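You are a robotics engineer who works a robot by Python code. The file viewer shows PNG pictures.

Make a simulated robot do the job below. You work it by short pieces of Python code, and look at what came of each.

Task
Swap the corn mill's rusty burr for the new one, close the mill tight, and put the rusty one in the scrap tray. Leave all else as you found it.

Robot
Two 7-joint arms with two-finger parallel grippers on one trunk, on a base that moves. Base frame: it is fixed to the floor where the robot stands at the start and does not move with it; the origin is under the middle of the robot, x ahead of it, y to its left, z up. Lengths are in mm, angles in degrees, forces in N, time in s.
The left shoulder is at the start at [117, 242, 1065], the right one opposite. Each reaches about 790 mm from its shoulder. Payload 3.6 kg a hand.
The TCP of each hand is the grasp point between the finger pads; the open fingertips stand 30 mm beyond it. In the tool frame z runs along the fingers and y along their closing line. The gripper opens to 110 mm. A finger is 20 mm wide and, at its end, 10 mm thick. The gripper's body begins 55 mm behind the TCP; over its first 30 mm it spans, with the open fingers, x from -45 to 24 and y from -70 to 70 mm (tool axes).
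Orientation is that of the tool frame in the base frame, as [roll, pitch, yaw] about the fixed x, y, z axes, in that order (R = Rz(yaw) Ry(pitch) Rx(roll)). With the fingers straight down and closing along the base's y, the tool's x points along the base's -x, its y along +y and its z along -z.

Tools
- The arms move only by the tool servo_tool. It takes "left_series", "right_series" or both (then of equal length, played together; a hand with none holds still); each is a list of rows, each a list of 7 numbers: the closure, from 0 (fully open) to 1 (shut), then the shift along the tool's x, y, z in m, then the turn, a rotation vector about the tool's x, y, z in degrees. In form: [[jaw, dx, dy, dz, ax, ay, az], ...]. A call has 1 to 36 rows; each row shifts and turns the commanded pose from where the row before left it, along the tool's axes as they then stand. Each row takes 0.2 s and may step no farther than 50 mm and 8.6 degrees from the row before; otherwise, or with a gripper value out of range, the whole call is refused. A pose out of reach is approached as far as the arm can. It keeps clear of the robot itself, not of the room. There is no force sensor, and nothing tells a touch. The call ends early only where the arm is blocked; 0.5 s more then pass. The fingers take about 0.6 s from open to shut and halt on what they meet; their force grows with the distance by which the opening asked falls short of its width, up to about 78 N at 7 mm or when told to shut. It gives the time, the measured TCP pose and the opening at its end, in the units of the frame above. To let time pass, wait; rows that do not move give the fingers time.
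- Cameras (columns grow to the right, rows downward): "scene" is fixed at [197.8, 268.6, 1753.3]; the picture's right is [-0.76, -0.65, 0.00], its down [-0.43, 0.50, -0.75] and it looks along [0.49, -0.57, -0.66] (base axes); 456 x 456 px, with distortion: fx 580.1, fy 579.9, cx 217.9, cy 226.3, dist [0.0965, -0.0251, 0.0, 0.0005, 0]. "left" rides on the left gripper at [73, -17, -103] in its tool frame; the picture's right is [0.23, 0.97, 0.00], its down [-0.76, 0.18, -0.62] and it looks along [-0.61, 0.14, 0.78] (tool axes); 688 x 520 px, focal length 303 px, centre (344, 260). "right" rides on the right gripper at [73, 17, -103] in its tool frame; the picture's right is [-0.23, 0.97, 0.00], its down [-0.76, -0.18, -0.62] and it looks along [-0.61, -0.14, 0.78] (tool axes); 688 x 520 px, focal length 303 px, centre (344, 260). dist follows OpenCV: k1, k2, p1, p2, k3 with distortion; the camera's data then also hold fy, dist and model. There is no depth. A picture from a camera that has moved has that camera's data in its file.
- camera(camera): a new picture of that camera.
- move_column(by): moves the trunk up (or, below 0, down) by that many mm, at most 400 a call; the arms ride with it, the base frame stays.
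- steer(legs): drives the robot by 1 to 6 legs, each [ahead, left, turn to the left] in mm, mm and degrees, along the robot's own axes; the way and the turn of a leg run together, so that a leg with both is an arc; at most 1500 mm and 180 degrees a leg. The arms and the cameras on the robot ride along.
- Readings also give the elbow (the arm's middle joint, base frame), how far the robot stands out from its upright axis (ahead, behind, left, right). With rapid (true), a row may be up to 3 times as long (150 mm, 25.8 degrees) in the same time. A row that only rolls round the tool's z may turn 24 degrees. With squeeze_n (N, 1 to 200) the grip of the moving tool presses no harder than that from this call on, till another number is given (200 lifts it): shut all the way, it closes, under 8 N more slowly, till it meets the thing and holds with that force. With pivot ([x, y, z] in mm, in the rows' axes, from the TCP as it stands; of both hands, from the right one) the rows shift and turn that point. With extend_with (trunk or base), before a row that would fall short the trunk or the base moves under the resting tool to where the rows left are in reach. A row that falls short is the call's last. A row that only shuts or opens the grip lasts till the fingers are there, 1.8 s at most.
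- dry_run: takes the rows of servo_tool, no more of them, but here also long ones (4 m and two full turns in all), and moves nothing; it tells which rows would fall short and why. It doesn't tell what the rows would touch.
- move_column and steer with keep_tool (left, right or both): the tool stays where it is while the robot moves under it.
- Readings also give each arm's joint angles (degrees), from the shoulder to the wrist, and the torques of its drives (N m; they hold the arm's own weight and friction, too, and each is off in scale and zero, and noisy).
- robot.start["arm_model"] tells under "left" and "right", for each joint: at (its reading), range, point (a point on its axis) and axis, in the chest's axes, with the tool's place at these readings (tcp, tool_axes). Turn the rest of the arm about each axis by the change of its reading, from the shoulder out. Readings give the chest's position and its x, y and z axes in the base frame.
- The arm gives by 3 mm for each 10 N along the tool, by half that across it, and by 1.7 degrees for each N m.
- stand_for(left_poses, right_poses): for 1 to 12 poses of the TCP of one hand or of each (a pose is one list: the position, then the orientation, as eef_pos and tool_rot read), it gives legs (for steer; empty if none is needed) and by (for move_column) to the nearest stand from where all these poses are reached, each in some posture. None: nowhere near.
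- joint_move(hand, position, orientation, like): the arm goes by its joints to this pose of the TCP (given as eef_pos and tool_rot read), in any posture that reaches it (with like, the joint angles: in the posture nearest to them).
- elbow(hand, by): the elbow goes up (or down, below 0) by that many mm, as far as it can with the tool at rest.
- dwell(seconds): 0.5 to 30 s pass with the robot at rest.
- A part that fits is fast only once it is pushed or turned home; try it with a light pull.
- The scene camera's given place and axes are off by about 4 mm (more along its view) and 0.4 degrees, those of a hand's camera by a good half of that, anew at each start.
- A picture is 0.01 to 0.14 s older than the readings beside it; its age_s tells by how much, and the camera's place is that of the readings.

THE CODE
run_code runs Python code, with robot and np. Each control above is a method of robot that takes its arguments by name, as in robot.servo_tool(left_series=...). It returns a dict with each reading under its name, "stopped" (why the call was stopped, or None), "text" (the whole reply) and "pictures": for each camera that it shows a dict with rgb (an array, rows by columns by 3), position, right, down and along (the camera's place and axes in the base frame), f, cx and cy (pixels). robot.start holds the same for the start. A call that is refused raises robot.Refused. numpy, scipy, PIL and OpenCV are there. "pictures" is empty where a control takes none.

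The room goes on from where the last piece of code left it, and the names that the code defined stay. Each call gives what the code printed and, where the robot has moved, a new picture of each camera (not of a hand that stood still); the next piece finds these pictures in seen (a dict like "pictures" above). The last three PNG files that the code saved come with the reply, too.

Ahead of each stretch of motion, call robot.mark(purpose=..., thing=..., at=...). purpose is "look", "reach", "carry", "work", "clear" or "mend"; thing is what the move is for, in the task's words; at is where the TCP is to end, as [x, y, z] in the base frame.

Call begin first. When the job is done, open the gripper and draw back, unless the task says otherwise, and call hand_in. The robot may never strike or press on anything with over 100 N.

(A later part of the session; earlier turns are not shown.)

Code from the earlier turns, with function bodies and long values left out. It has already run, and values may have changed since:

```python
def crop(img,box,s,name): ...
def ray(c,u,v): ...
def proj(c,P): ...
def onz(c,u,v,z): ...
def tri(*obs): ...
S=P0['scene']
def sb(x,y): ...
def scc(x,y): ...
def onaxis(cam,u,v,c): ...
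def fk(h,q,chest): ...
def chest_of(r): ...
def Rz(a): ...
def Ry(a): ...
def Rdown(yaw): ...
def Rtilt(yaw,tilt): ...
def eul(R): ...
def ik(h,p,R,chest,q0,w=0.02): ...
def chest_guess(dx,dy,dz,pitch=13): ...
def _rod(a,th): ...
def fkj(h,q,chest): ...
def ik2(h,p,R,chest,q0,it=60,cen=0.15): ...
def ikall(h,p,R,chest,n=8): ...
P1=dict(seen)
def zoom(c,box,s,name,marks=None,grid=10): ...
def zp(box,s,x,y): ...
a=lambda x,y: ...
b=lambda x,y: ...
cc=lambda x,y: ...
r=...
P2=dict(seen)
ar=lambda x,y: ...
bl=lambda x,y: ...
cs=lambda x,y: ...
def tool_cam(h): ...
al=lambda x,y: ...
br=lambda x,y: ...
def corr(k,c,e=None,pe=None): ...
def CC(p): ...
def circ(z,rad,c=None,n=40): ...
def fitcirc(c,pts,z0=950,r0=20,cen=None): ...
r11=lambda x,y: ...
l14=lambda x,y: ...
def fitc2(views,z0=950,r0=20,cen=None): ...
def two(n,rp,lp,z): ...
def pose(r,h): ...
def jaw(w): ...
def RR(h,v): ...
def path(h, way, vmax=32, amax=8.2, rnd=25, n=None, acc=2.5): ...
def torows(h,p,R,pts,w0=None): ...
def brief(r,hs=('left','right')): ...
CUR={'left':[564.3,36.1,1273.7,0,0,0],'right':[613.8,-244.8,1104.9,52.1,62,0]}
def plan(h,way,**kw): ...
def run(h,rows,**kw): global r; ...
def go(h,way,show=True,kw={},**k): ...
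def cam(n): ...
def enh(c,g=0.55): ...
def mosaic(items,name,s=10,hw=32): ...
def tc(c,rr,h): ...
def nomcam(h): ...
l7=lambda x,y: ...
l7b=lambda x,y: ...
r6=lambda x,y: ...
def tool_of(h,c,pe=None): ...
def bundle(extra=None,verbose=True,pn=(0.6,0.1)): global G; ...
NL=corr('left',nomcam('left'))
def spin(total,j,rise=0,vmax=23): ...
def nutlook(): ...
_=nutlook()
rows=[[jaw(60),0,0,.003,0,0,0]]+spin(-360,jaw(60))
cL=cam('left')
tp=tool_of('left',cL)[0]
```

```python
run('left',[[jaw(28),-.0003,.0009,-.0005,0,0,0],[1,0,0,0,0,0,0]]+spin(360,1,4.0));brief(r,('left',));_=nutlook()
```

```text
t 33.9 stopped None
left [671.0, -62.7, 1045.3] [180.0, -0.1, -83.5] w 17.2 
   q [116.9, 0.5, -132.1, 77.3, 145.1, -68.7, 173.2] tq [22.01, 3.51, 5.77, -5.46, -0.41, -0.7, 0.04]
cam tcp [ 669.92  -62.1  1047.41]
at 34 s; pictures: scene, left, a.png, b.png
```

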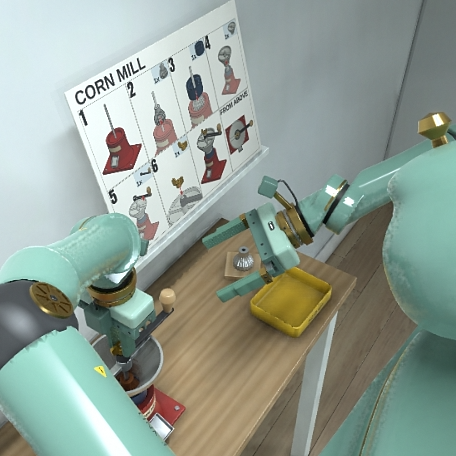

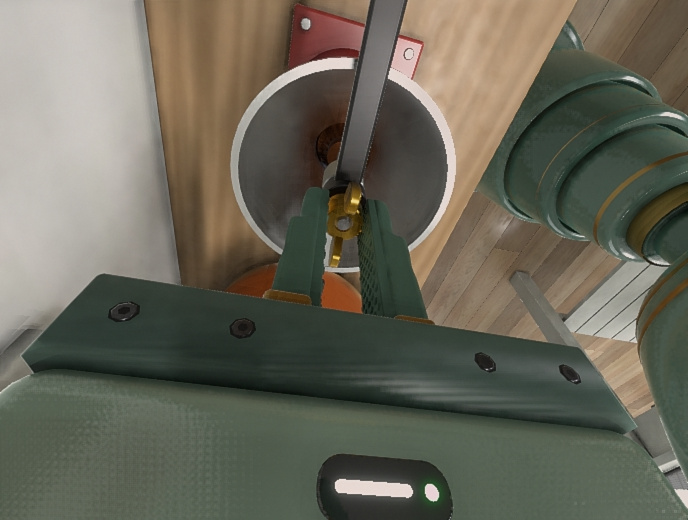

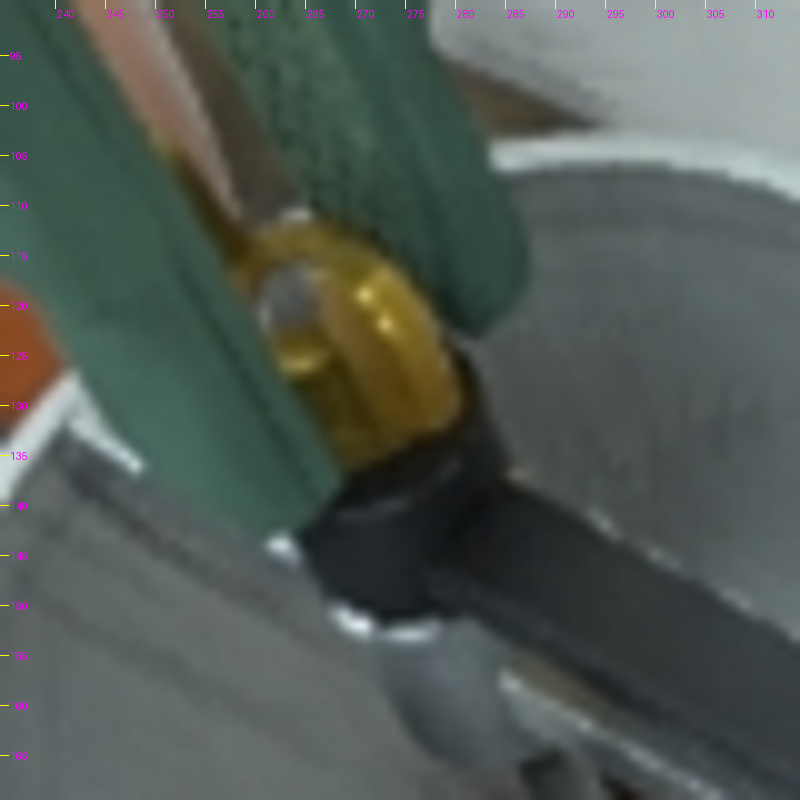

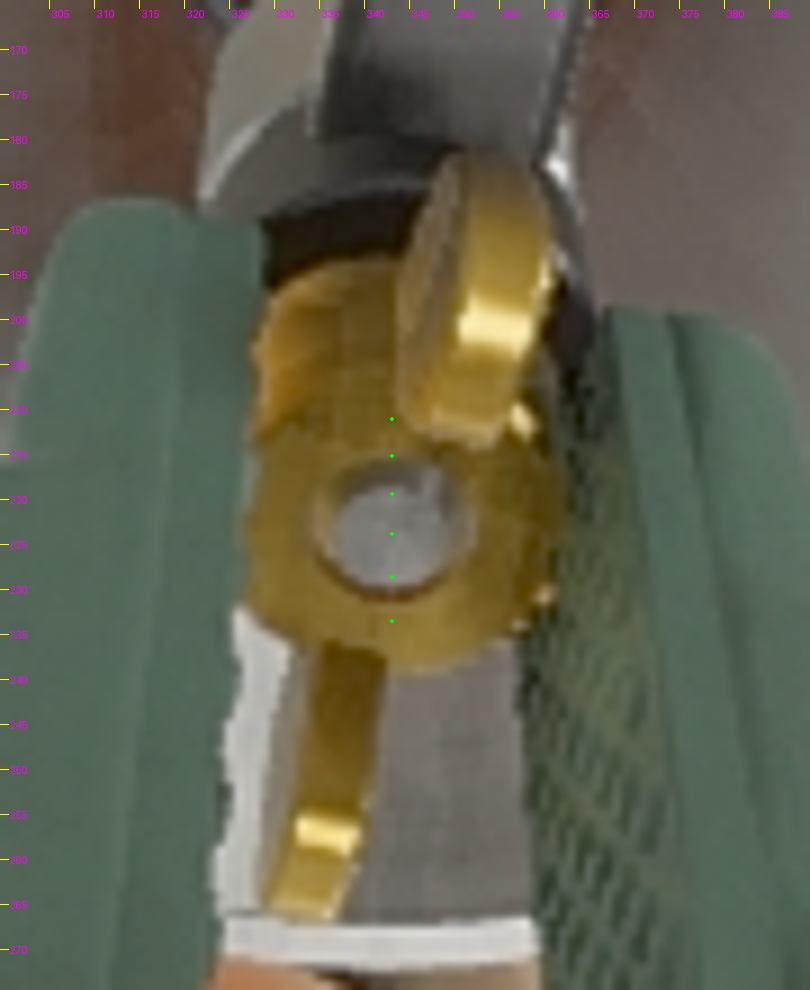

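```python
def cycle_off(down=2.5,rise=4.0):
    rows=[[jaw(60),0,0,down/1000,0,0,0]]+spin(-360,jaw(60));rows[-1][0]=jaw(40)
    run('left',rows+[[1,0,0,0,0,0,0]]);brief(r,('left',))
    cL=cam('left');z0=(tool_of('left',cL)[0][2]+r['left_eef_pos'][2])/2
    run('left',spin(360,1,rise));brief(r,('left',));c=nutlook()
    z1=(tool_of('left',c[0])[0][2]+r['left_eef_pos'][2])/2;print('z',z0,z1)
cycle_off()
```

```text
t 38.4 stopped None
left [670.7, -61.7, 1046.3] [-179.7, 0.1, -83.9] w 17.1 
   q [76.1, 8.1, -68.5, 77.4, 113.8, -129.6, -154.0] tq [16.72, -1.37, 5.59, 2.24, -0.19, -0.03, 0.06]
t 42.3 stopped None
left [670.5, -61.4, 1048.2] [-179.9, -0.1, -83.3] w 17.1 
   q [117.3, 0.5, -132.4, 77.6, 145.4, -68.5, 173.2] tq [21.31, 2.51, 5.57, -5.24, -0.5, -0.42, 0.04]
cam tcp [ 670.57  -61.23 1048.47]
z 1046.7320357703113 1048.3349134067373
at 42 s; pictures: scene, a.png, b.png
```

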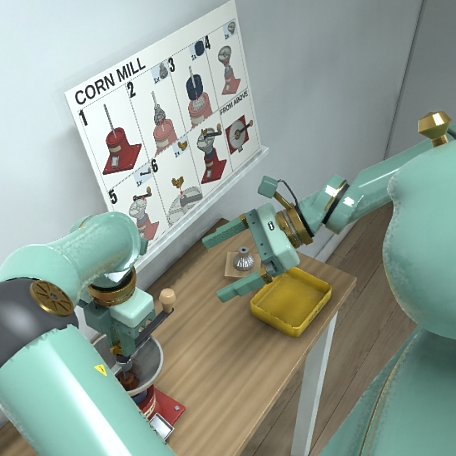

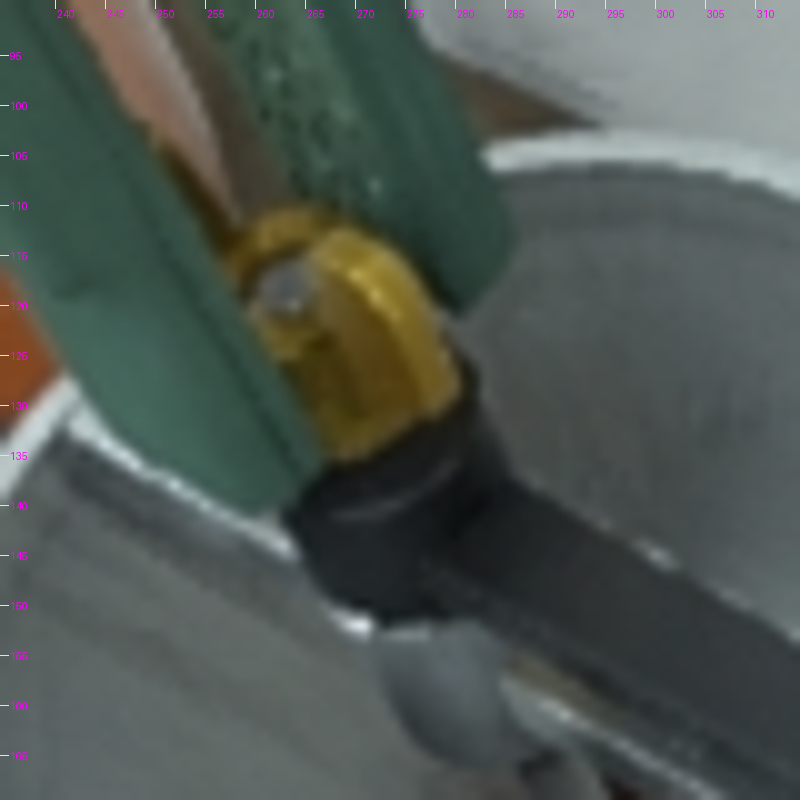

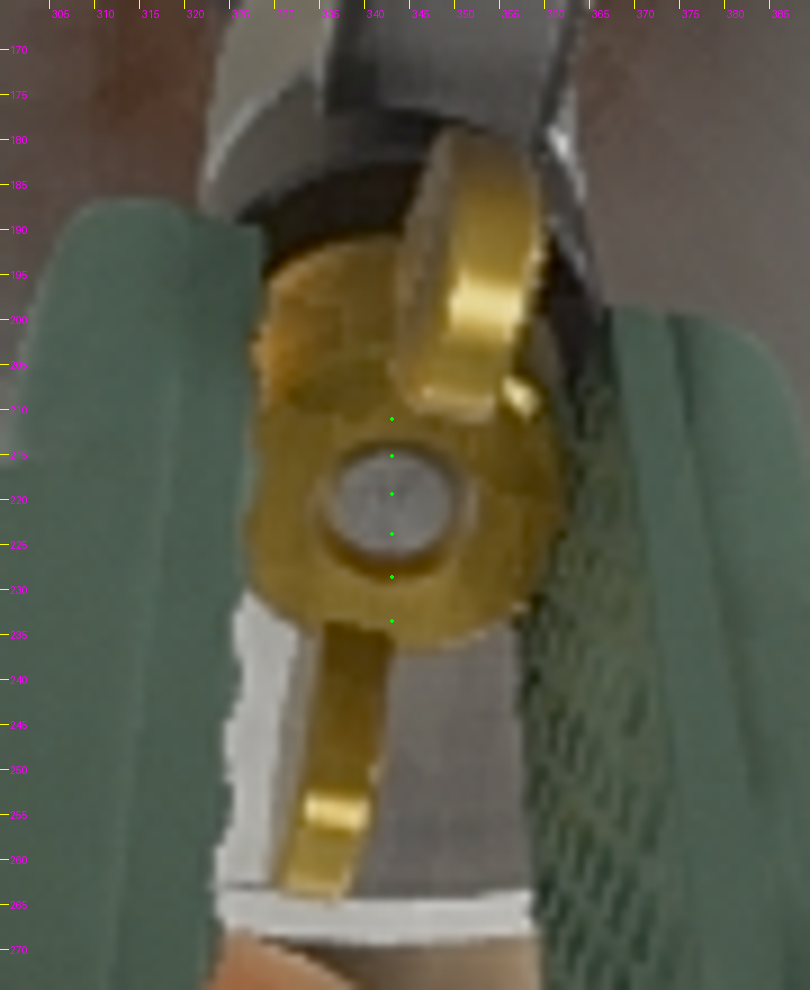

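```python
cycle_off(2.9,4.0)
```

```text
t 46.7 stopped None
left [671.0, -62.5, 1048.0] [-179.9, -0.2, -83.9] w 17.1 
   q [76.3, 8.3, -68.7, 77.3, 114.1, -129.1, -154.4] tq [17.11, -1.34, 6.03, 2.43, -0.15, -0.07, 0.01]
t 50.6 stopped None
left [670.6, -61.3, 1053.1] [-179.8, -0.4, -83.5] w 17.1 
   q [117.5, 0.8, -132.1, 77.7, 145.4, -68.6, 172.9] tq [16.03, 2.09, 4.49, -3.56, -0.3, -0.18, -0.05]
cam tcp [ 670.71  -61.26 1053.89]
z 1048.4493651607058 1053.4956367044624
at 51 s; pictures: scene, left, a.png, b.png
```

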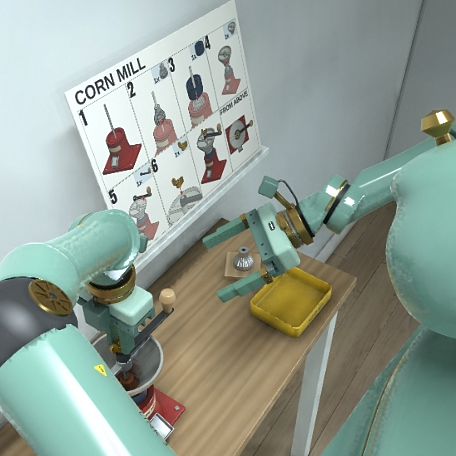

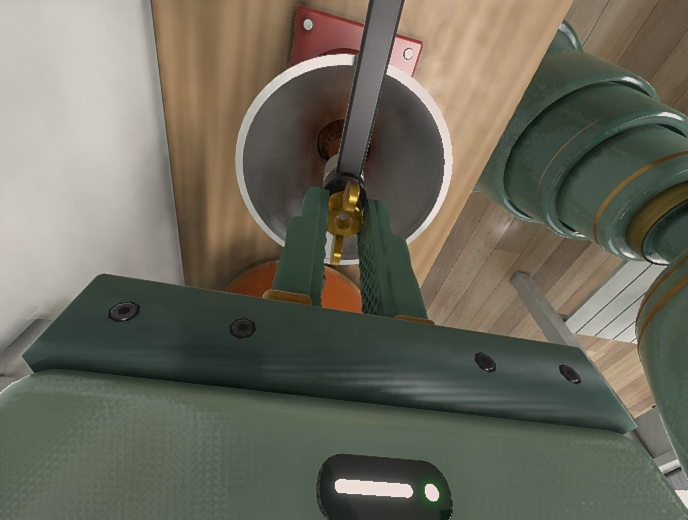

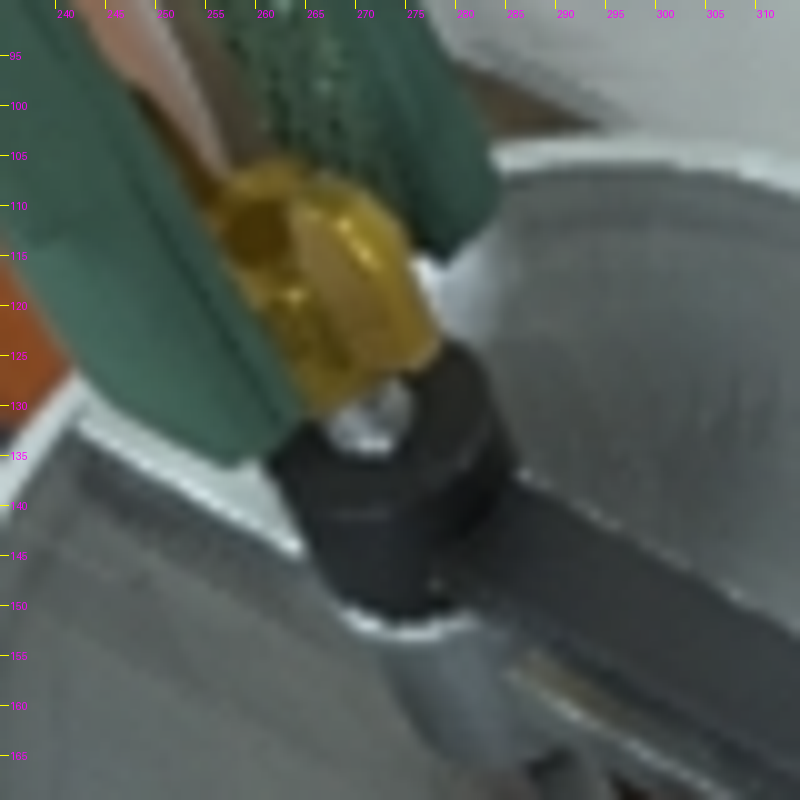

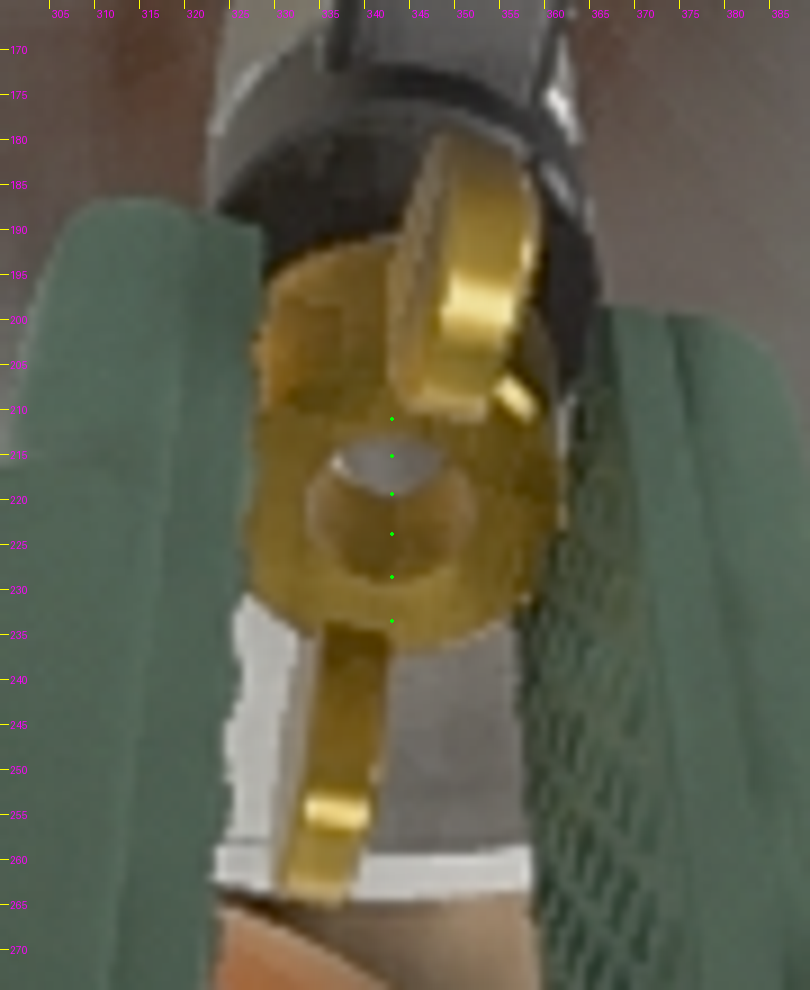

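```python
PN=dict(seen);print(r['left_eef_pos'],r['left_elbow'])
c2=CC('l2');c1=CC('l1');cS=corr('scene',S)
for zt in(796,800,804):
    print(zt,'edge l2',onz(c2,325,0,zt),onz(c2,620,53,zt),'l1',onz(c1,5,82,zt),onz(c1,500,151,zt),'S',onz(cS,*scc(640,778),zt),onz(cS,238,455,zt))
zoom(P2['left'],(220,0,580,260),3,'a.png',grid=20)
zoom(P1['left'],(170,80,480,310),3.5,'b.png',grid=20)
zoom(P2['right'],(90,40,300,330),4,'c.png',grid=20)
```

```text
[670.6, -61.3, 1053.1] [513.9, 141.7, 1375.8]
796 edge l2 [475.3  -11.17 796.  ] [432.13 458.08 796.  ] l1 [ 530.42 -428.84  796.  ] [444.37 435.65 796.  ] S [ 529.33 -398.92  796.  ] [ 494.75 -139.09  796.  ]
800 edge l2 [475.4  -10.96 800.  ] [432.53 455.07 800.  ] l1 [ 528.98 -425.18  800.  ] [443.52 433.34 800.  ] S [ 527.96 -396.15  800.  ] [ 493.52 -137.4   800.  ]
804 edge l2 [475.51 -10.74 804.  ] [432.93 452.05 804.  ] l1 [ 527.54 -421.53  804.  ] [442.68 431.03 804.  ] S [ 526.58 -393.37  804.  ] [ 492.28 -135.71  804.  ]
at 51 s; pictures: a.png, b.png, c.png
```

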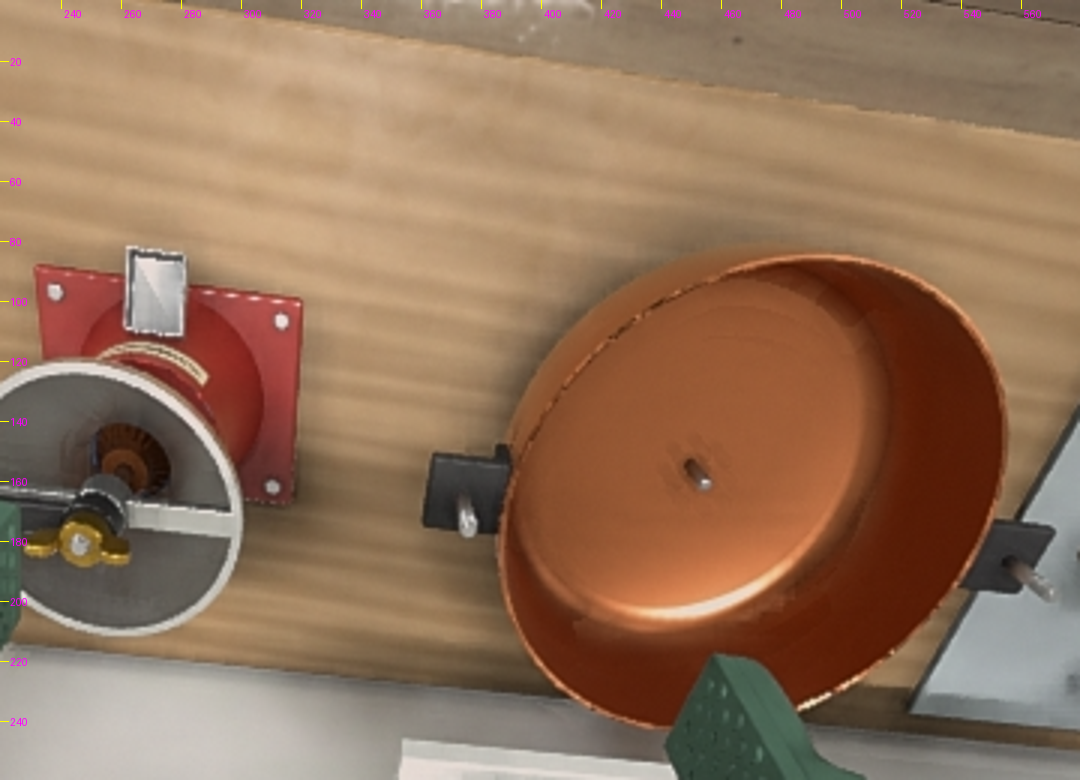

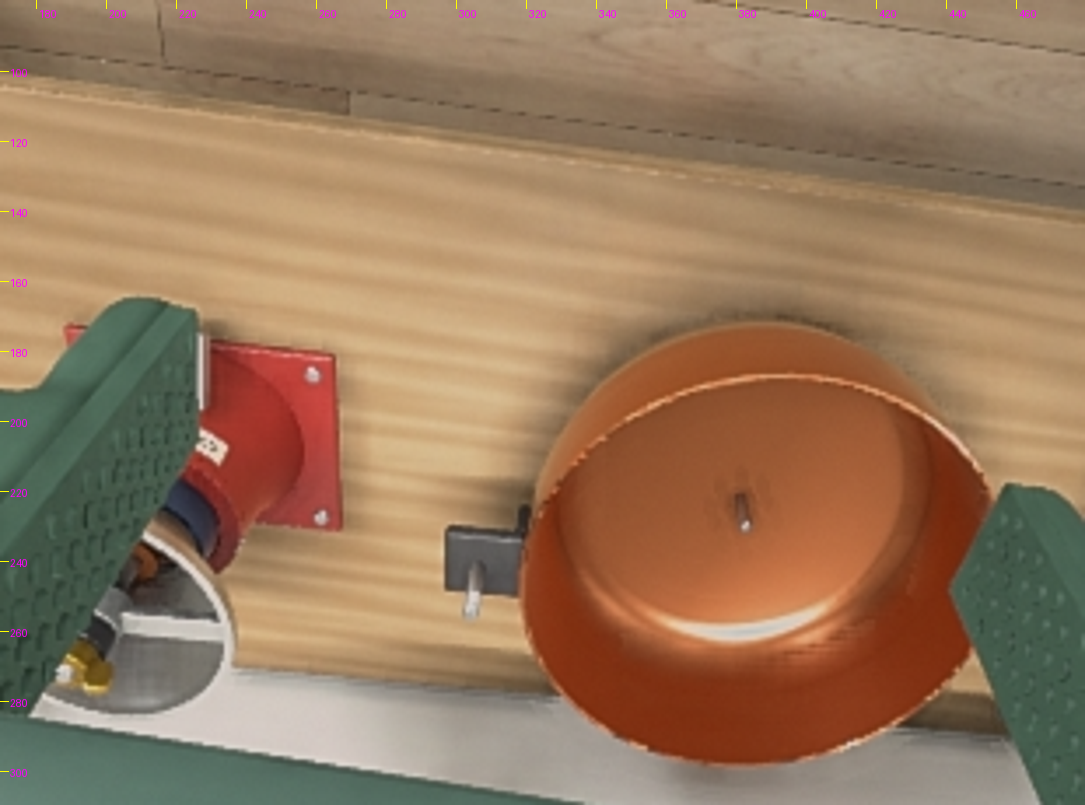

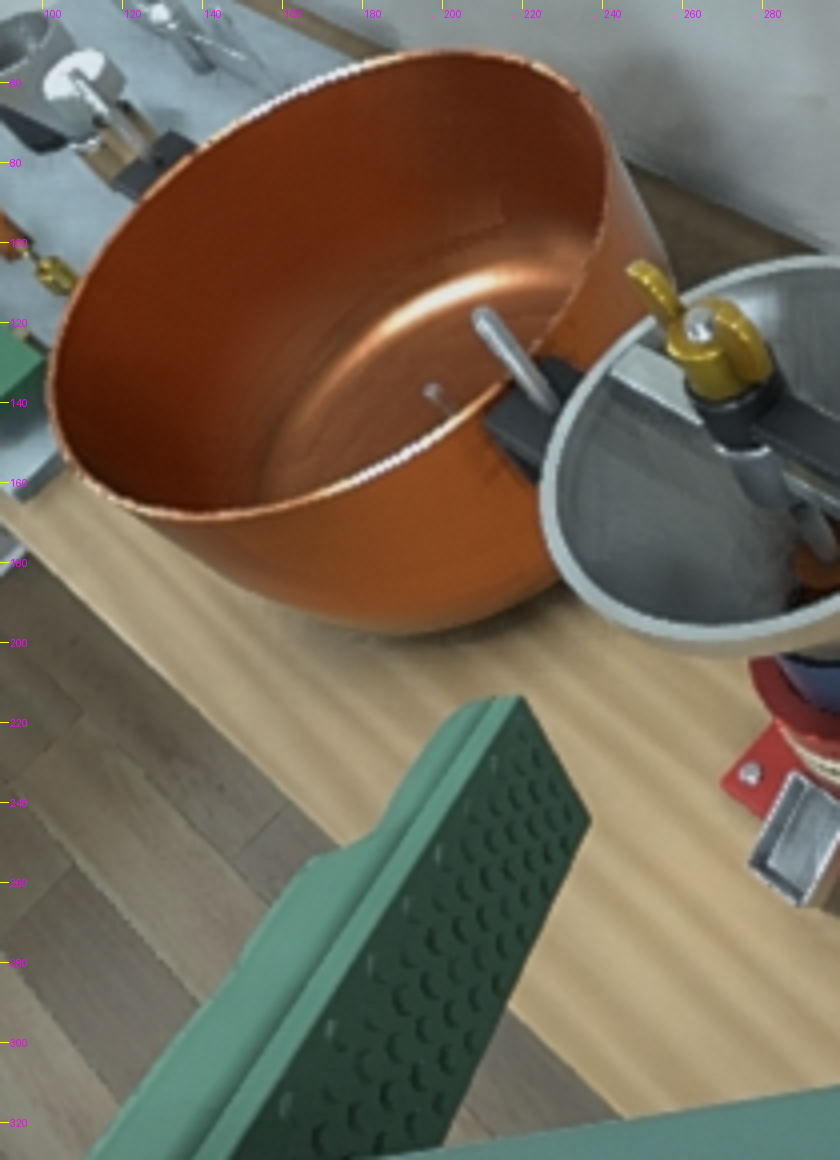

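```python
a3=lambda x,y:zp((220,0),3,x,y);b35=lambda x,y:zp((170,80),3.5,x,y);c4=lambda x,y:zp((90,40),4,x,y);cr=CC('r2')
print('pin',tri((c2,*a3(467,528)),(c1,*b35(472,610)),(cr,*c4(483,317))))
print('centre pin',tri((c2,*a3(705,484)),(c1,*b35(745,527)),(cr,*c4(432,391))))
print('bracket',tri((c2,*a3(431,455)),(c1,*b35(446,528))),tri((c2,*a3(422,527)),(c1,*b35(446,592))))
cen=tri((c2,*a3(705,484)),(c1,*b35(745,527)),(cr,*c4(432,391)))[0][:2]
print(fitc2([(c2,[a3(*p) for p in[(500,530),(600,345),(810,256),(1005,420),(880,665),(620,722)]]),(cr,[c4(*p) for p in[(50,400),(200,518),(450,425),(608,180),(450,50),(200,145)]])],930,130,cen))
print('edge r2',[onz(cr,*c4(*p),800) for p in[(10,530),(335,845),(620,1115)]],[onz(c2,*a3(*p),800) for p in[(210,3),(1070,140)]])
print('plate corners',[tri((c2,*bl(*p)),(cr,*ar(*q))) for p,q in[((256,130),(677,1078)),((880,210),(305,800))]])
```

```text
pin (array([656.38, 107.35, 947.61]), array([0.86, 1.04, 0.66]))
centre pin (array([639.79, 259.54, 839.06]), array([0.48, 0.39, 0.72]))
bracket (array([641.71,  86.69, 898.87]), array([0.07, 0.07])) (array([678.75,  91.95, 905.01]), array([0.73, 0.73]))
(array([910.7, 130.4]), np.float64(2.0))
edge r2 [array([432.36, 453.51, 800.  ]), array([467.74, 125.81, 800.  ]), array([490.48, -69.93, 800.  ])] [array([487.57, -60.95, 800.  ]), array([440.54, 381.43, 800.  ])]
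plate corners [(array([ 620.72, -141.45,  806.23]), array([0.81, 0.81])), (array([604.32,   5.69, 805.01]), array([0.77, 0.77]))]
at 51 s; pictures: none, as the robot has not moved
```

```python
AXL=np.array([670.7,-61.4])
CUR['left']=[*AXL,1053.5,96.3,0,1]
def plan(h,way,**kw):
    w0=CUR[h];pts=path(h,[w0]+way,**kw);return torows(h,np.array(w0[:3],float),RR(h,w0),pts)
def multi(h,segs):
    # segs: list of (way, path options), joined into one series of rows
    rows=[];keep=list(CUR[h])
    for way,kw in segs:
        rows+=plan(h,way,**kw);CUR[h]=list(way[-1])
    end=CUR[h];CUR[h]=keep;return rows,end
def do(h,segs,dry=True,**kw):
    rows,end=multi(h,segs)
    if dry:
        t=robot.dry_run(**{h+'_series':rows[:36]})['text']
        if 'every row is in reach' not in t: print('NOT RUN',t);return None
    run(h,rows,**kw);CUR[h]=end;brief(r,(h,))
    c=cam(h);print('n',len(rows),'cmd',np.round(end,1),'cam tcp',tool_of(h,c)[0]);return c
robot.mark(purpose="carry",thing="wing nut",at=[522,50,832])
c=do('left',[([[*AXL,1078,96.3,0,1]],dict(vmax=12,acc=1)),
 ([[640,-36,1082,80,0,1],[540,42,1060,35,0,1],[522,50,960,6.3,0,1],[522,50,845,6.3,0,1]],dict(vmax=34,acc=2)),
 ([[522,50,831,6.3,0,1]],dict(vmax=6,acc=1))])
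zoom(enh(c,.8),(280,150,410,280),7,'a.png',grid=10)
```

```text
t 55.9 stopped None
left [523.8, 49.0, 835.4] [-179.8, 0.4, -173.5] w 17.1 
   q [83.4, 27.0, -125.3, 106.3, 82.4, -64.9, 114.9] tq [9.37, -1.68, 2.77, 1.16, 0.12, 0.36, -0.05]
n 25 cmd [522.   50.  831.    6.3   0.    1. ] cam tcp [523.38  50.13 836.08]
at 56 s; pictures: scene, left, a.png
```

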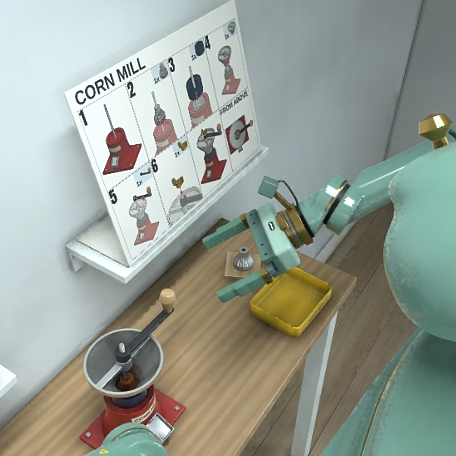

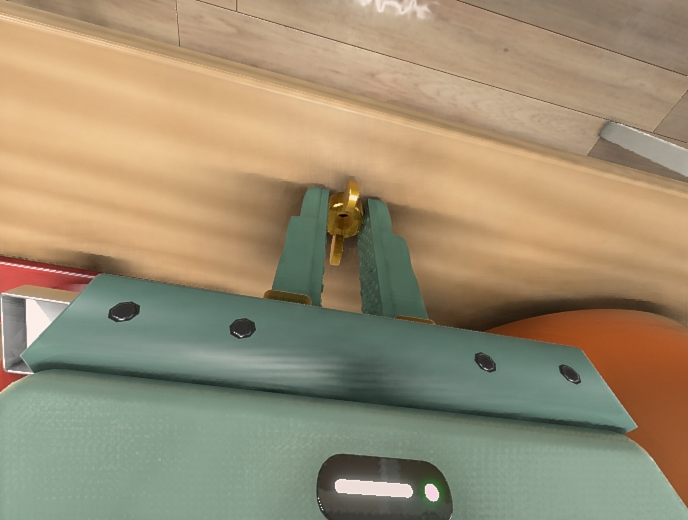

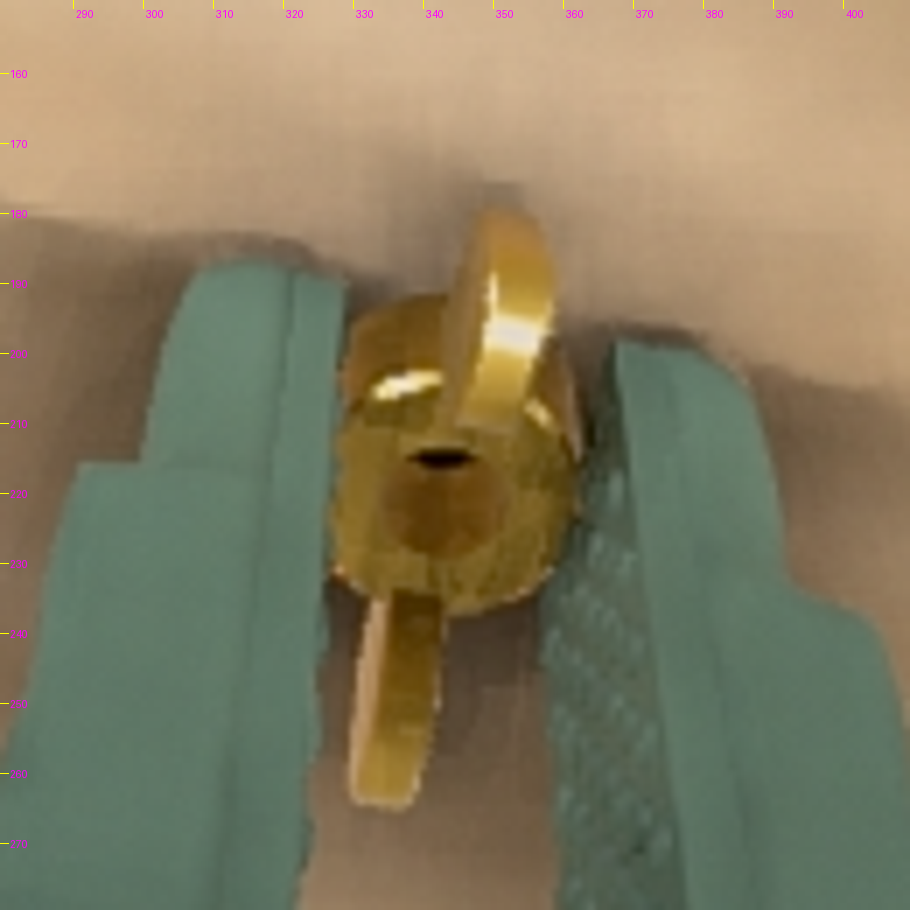

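```python
NUTPIC=c;ZT=802
robot.mark(purpose="clear",thing="wing nut",at=[522,50,900])
do('left',[([[522,50,835,6.3,0,1]],dict(n=1,acc=1)),([[522,50,835,6.3,0,jaw(36)]],dict(n=1,acc=1))])
NUTPIC2=cam('left')
robot.mark(purpose="reach",thing="crank",at=[*AXL,1027.5])
c=do('left',[([[522,50,960,0,0,jaw(36)],[545,35,1075,-35,0,jaw(40)],[*AXL,1090,-83.7,0,jaw(40)],[*AXL,1027.5,-83.7,0,jaw(40)]],dict(vmax=34,acc=3,rnd=22))])
zoom(enh(c,.7),(290,160,400,280),8,'a.png',marks=proj(NL,[[0,0,z] for z in(0,10,17.5,32.5)]),grid=5)
zoom(enh(NUTPIC2,.8),(280,150,410,280),7,'b.png',grid=10)
cR=cam('right');zoom(cR,(235,90,315,170),10,'c.png',grid=5)
```

```text
t 56.7 stopped None
left [523.8, 50.2, 833.6] [-179.8, 0.4, -173.5] w 35.6 
   q [83.3, 27.0, -125.4, 106.4, 82.2, -65.0, 115.1] tq [13.26, 0.09, 4.95, 1.69, 0.04, 0.01, -0.05]
n 2 cmd [522.   50.  835.    6.3   0.    0.7] cam tcp [523.3   48.81 833.89]
t 61.1 stopped None
left [673.3, -61.5, 1027.0] [179.7, 0.1, 96.2] w 39.7 
   q [94.5, 10.2, -99.8, 76.6, 121.0, -96.1, 11.8] tq [16.89, -0.04, 6.51, -0.04, -0.1, -0.03, 0.01]
n 19 cmd [ 670.7  -61.4 1027.5  -83.7    0.     0.6] cam tcp [ 671.78  -62.14 1027.38]
at 61 s; pictures: scene, left, a.png, b.png, c.png
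```

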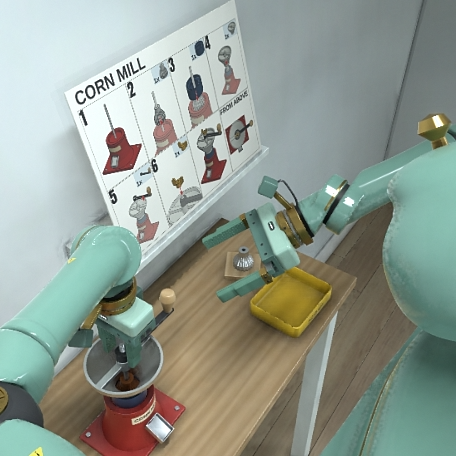

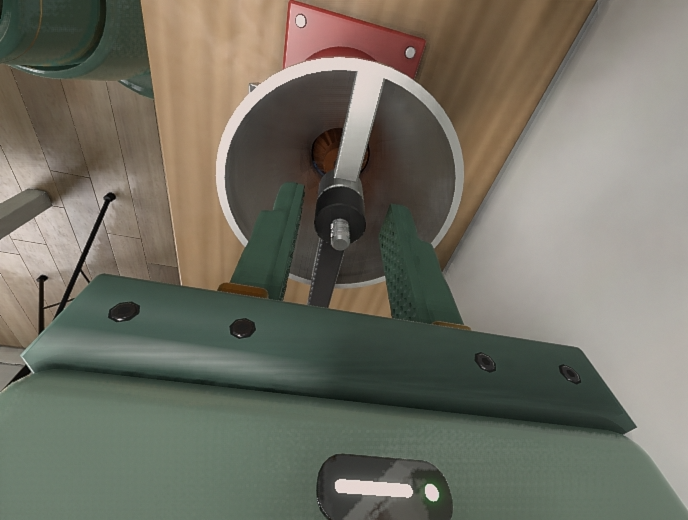

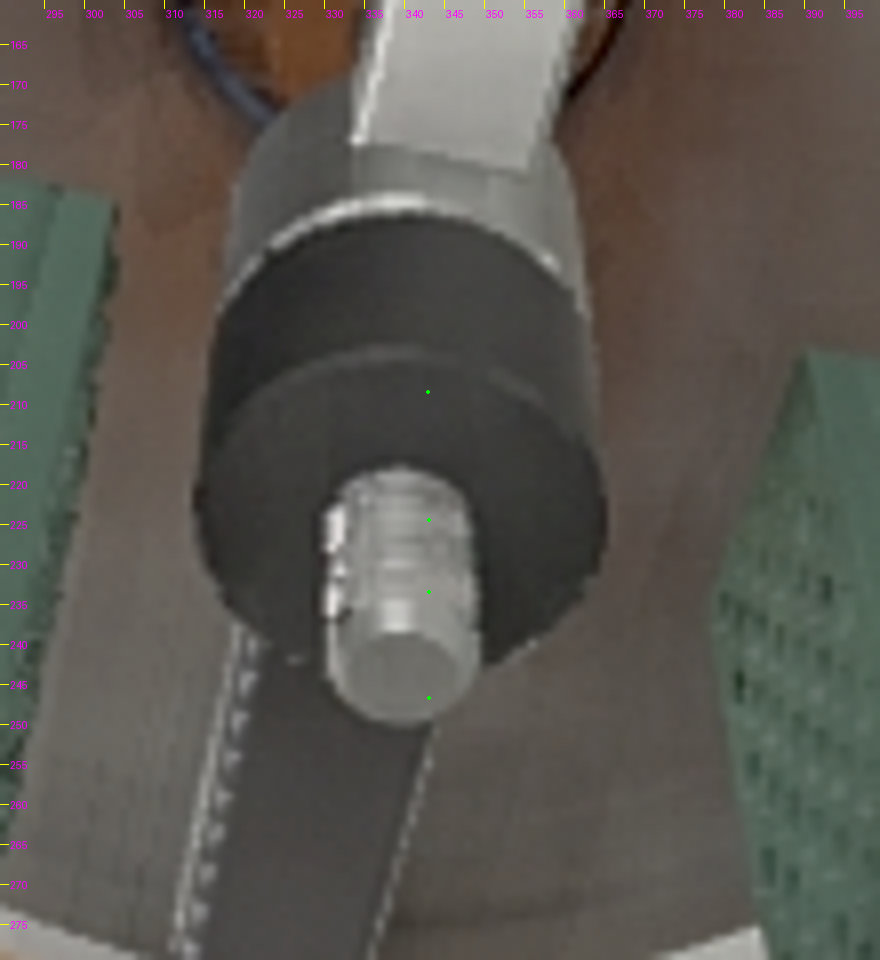

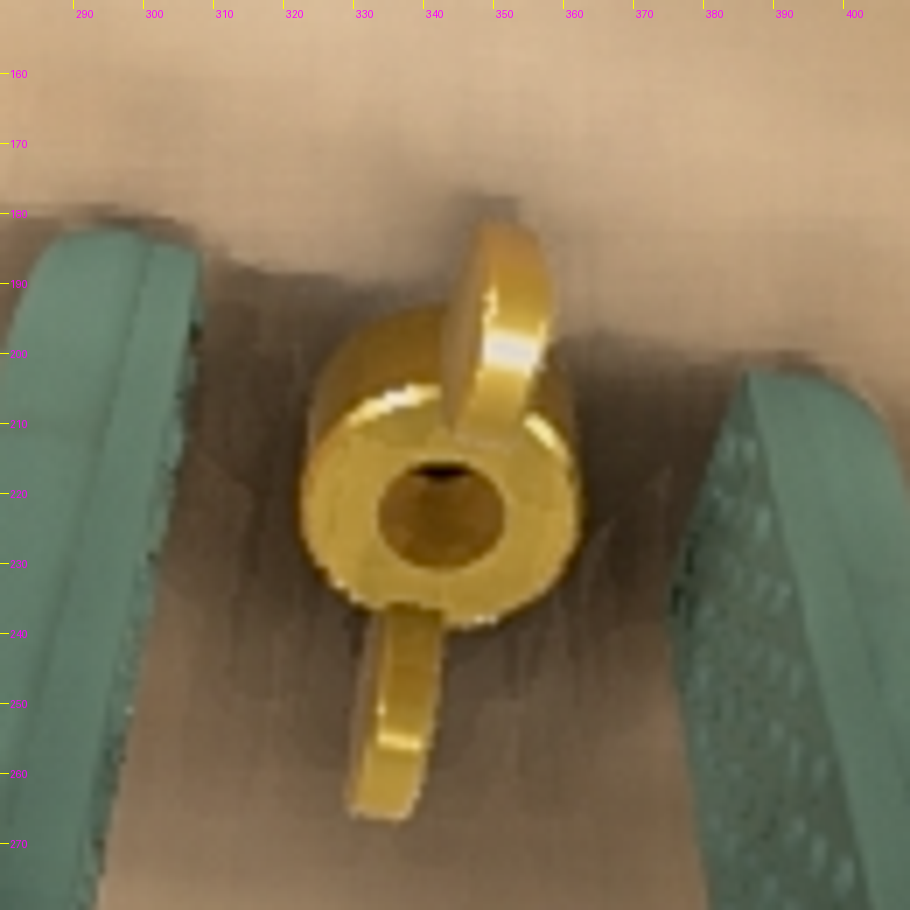

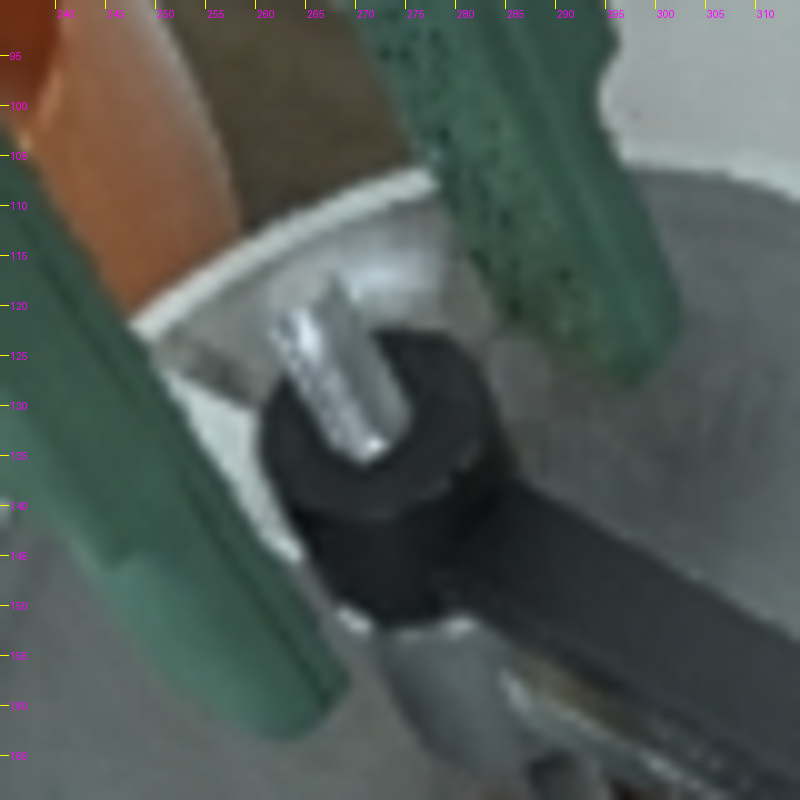

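```python
CUR['left'][:3]=[672.3,-61.6,1027.0]
c=do('left',[([[*AXL,1027.5,-83.7,0,jaw(32)]],dict(n=1,acc=1)),([[*AXL,1027.5,-83.7,0,1]],dict(n=1,acc=1))])
CRANK0=c
if 19<r['left_gripper_width']<23.5:
    robot.mark(purpose="carry",thing="crank",at=[518,10,834])
    c=do('left',[([[*AXL,1072,-83.7,0,1]],dict(vmax=11,acc=2))])
zoom(enh(CRANK0,.7),(290,160,400,280),8,'a.png',marks=proj(NL,[[0,0,z] for z in(0,10,17.5,32.5)]),grid=5)
zoom(enh(c,.6),(290,140,400,280),8,'b.png',marks=proj(NL,[[0,0,z] for z in(0,10,17.5,32.5,47)]),grid=5)
cR=cam('right');zoom(cR,(200,50,420,210),5,'c.png',grid=10)
```

```text
t 61.7 stopped None
left [671.9, -62.6, 1027.8] [179.8, 0.0, 96.2] w 22.0 
   q [94.7, 10.3, -99.9, 77.2, 121.1, -96.2, 12.2] tq [17.77, 0.68, 6.32, -0.3, -0.1, -0.28, 0.02]
n 2 cmd [ 670.7  -61.4 1027.5  -83.7    0.     1. ] cam tcp [ 671.16  -61.38 1028.94]
t 63.5 stopped None
left [669.8, -62.5, 1072.7] [179.7, -0.1, 96.3] w 22.0 
   q [99.6, 10.6, -98.7, 78.2, 127.0, -100.4, 14.3] tq [17.4, -0.61, 6.89, -0.94, -0.03, 0.05, -0.02]
n 7 cmd [ 670.7  -61.4 1072.   -83.7    0.     1. ] cam tcp [ 670.05  -62.43 1073.61]
at 64 s; pictures: scene, left, a.png, b.png, c.png
```

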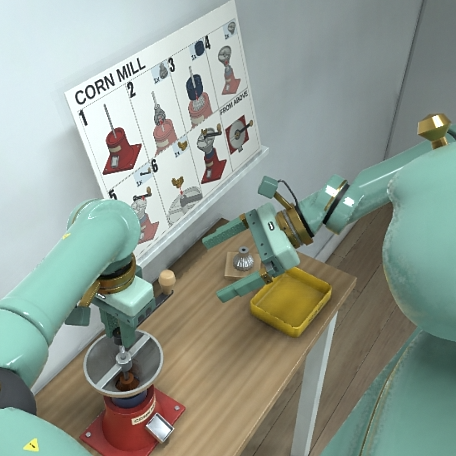

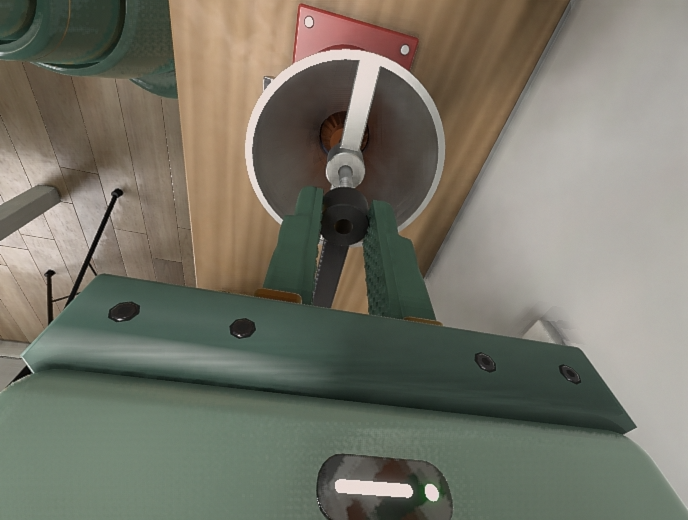

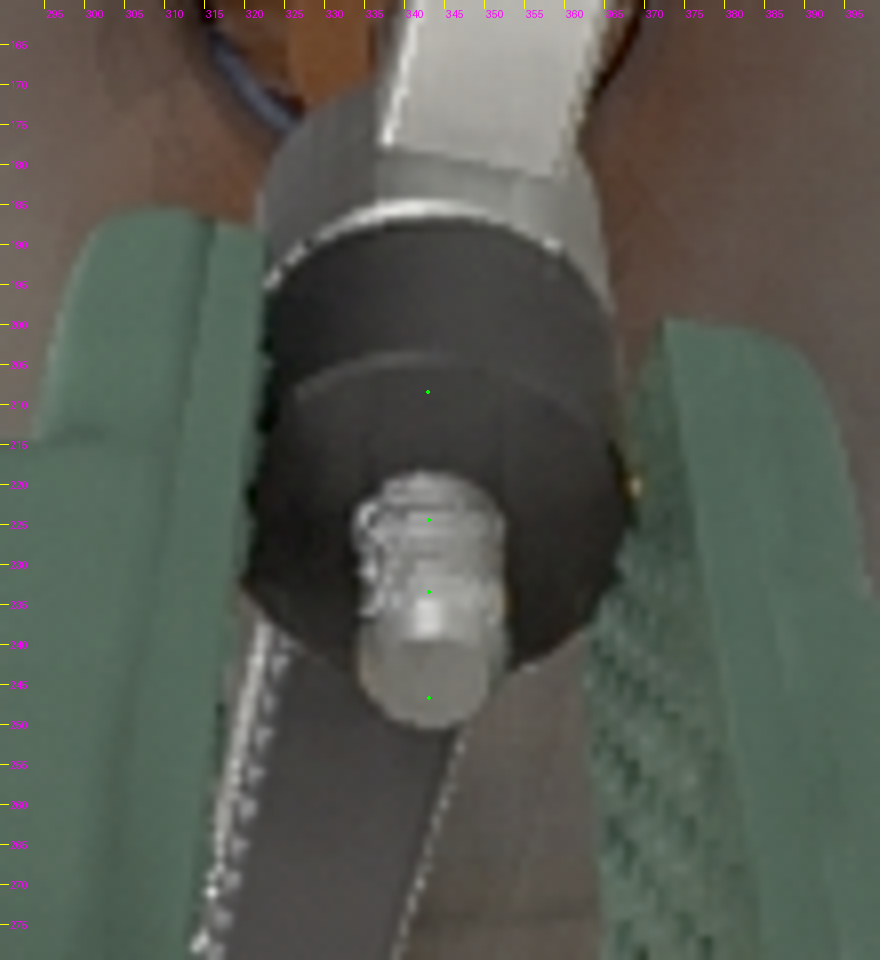

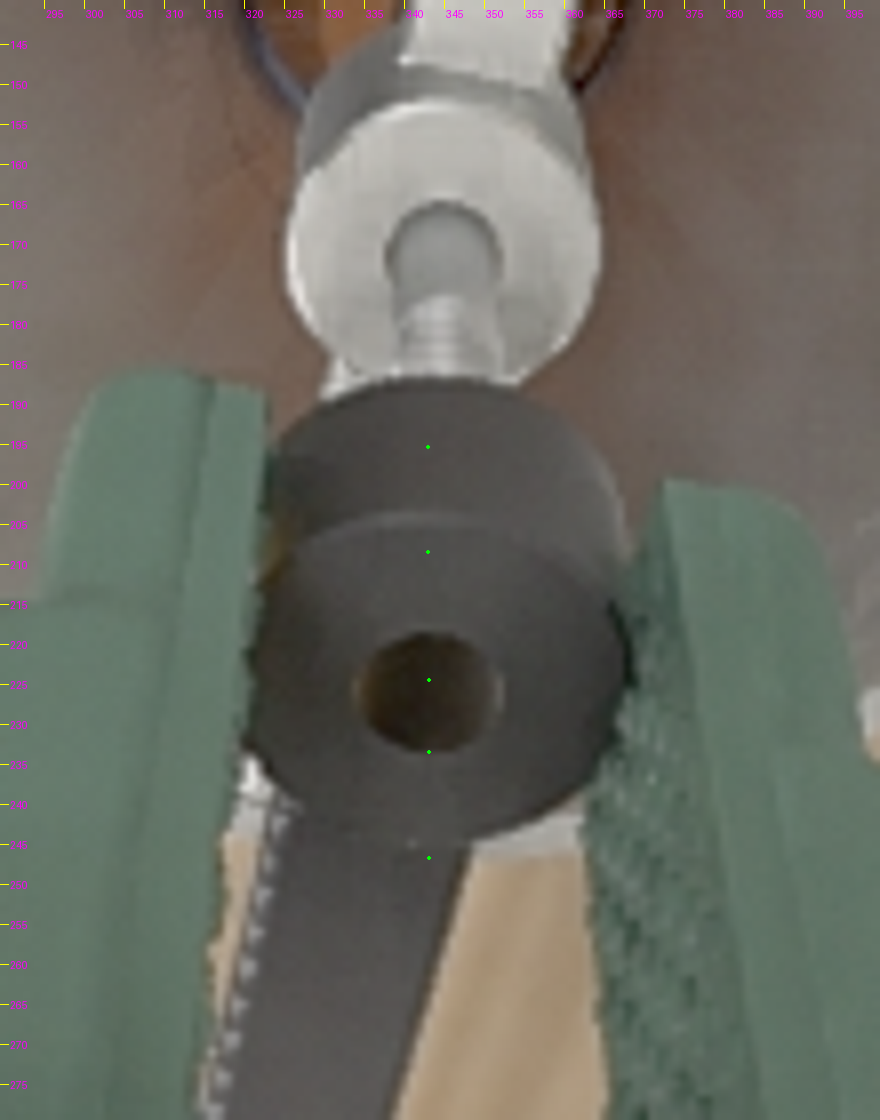

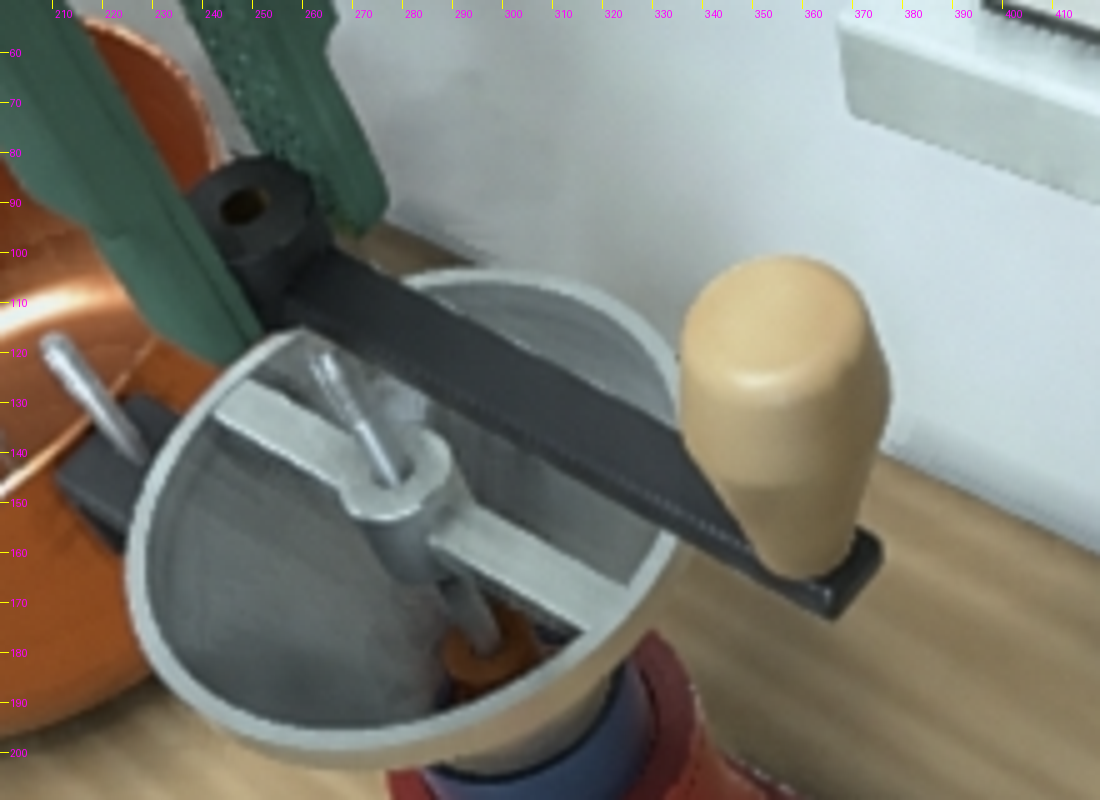

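```python
CRANKUP=c;CRANKUP_R=cR
c=do('left',[([[625,-25,1072,-83.7,0,1],[525,10,1065,-83.7,0,1],[518,10,980,-83.7,0,1],[518,10,846,-83.7,0,1]],dict(vmax=34,acc=3)),([[518,10,833,-83.7,0,1]],dict(vmax=6,acc=1))])
zoom(enh(c,.6),(290,140,400,280),8,'b.png',marks=proj(NL,[[0,0,z] for z in(0,10,17.5,32.5,47)]),grid=5)
cR=cam('right');zoom(cR,(0,150,344,400),3,'c.png',grid=20)
```

```text
t 67.5 stopped None
left [517.6, 10.0, 834.0] [179.7, 0.7, 96.4] w 22.0 
   q [73.2, 25.2, -112.4, 104.3, 82.5, -77.6, 27.9] tq [11.81, -0.97, 4.47, 2.39, 0.12, -0.3, -0.04]
n 19 cmd [518.   10.  833.  -83.7   0.    1. ] cam tcp [518.18   9.   835.52]
at 68 s; pictures: scene, left, b.png, c.png
```

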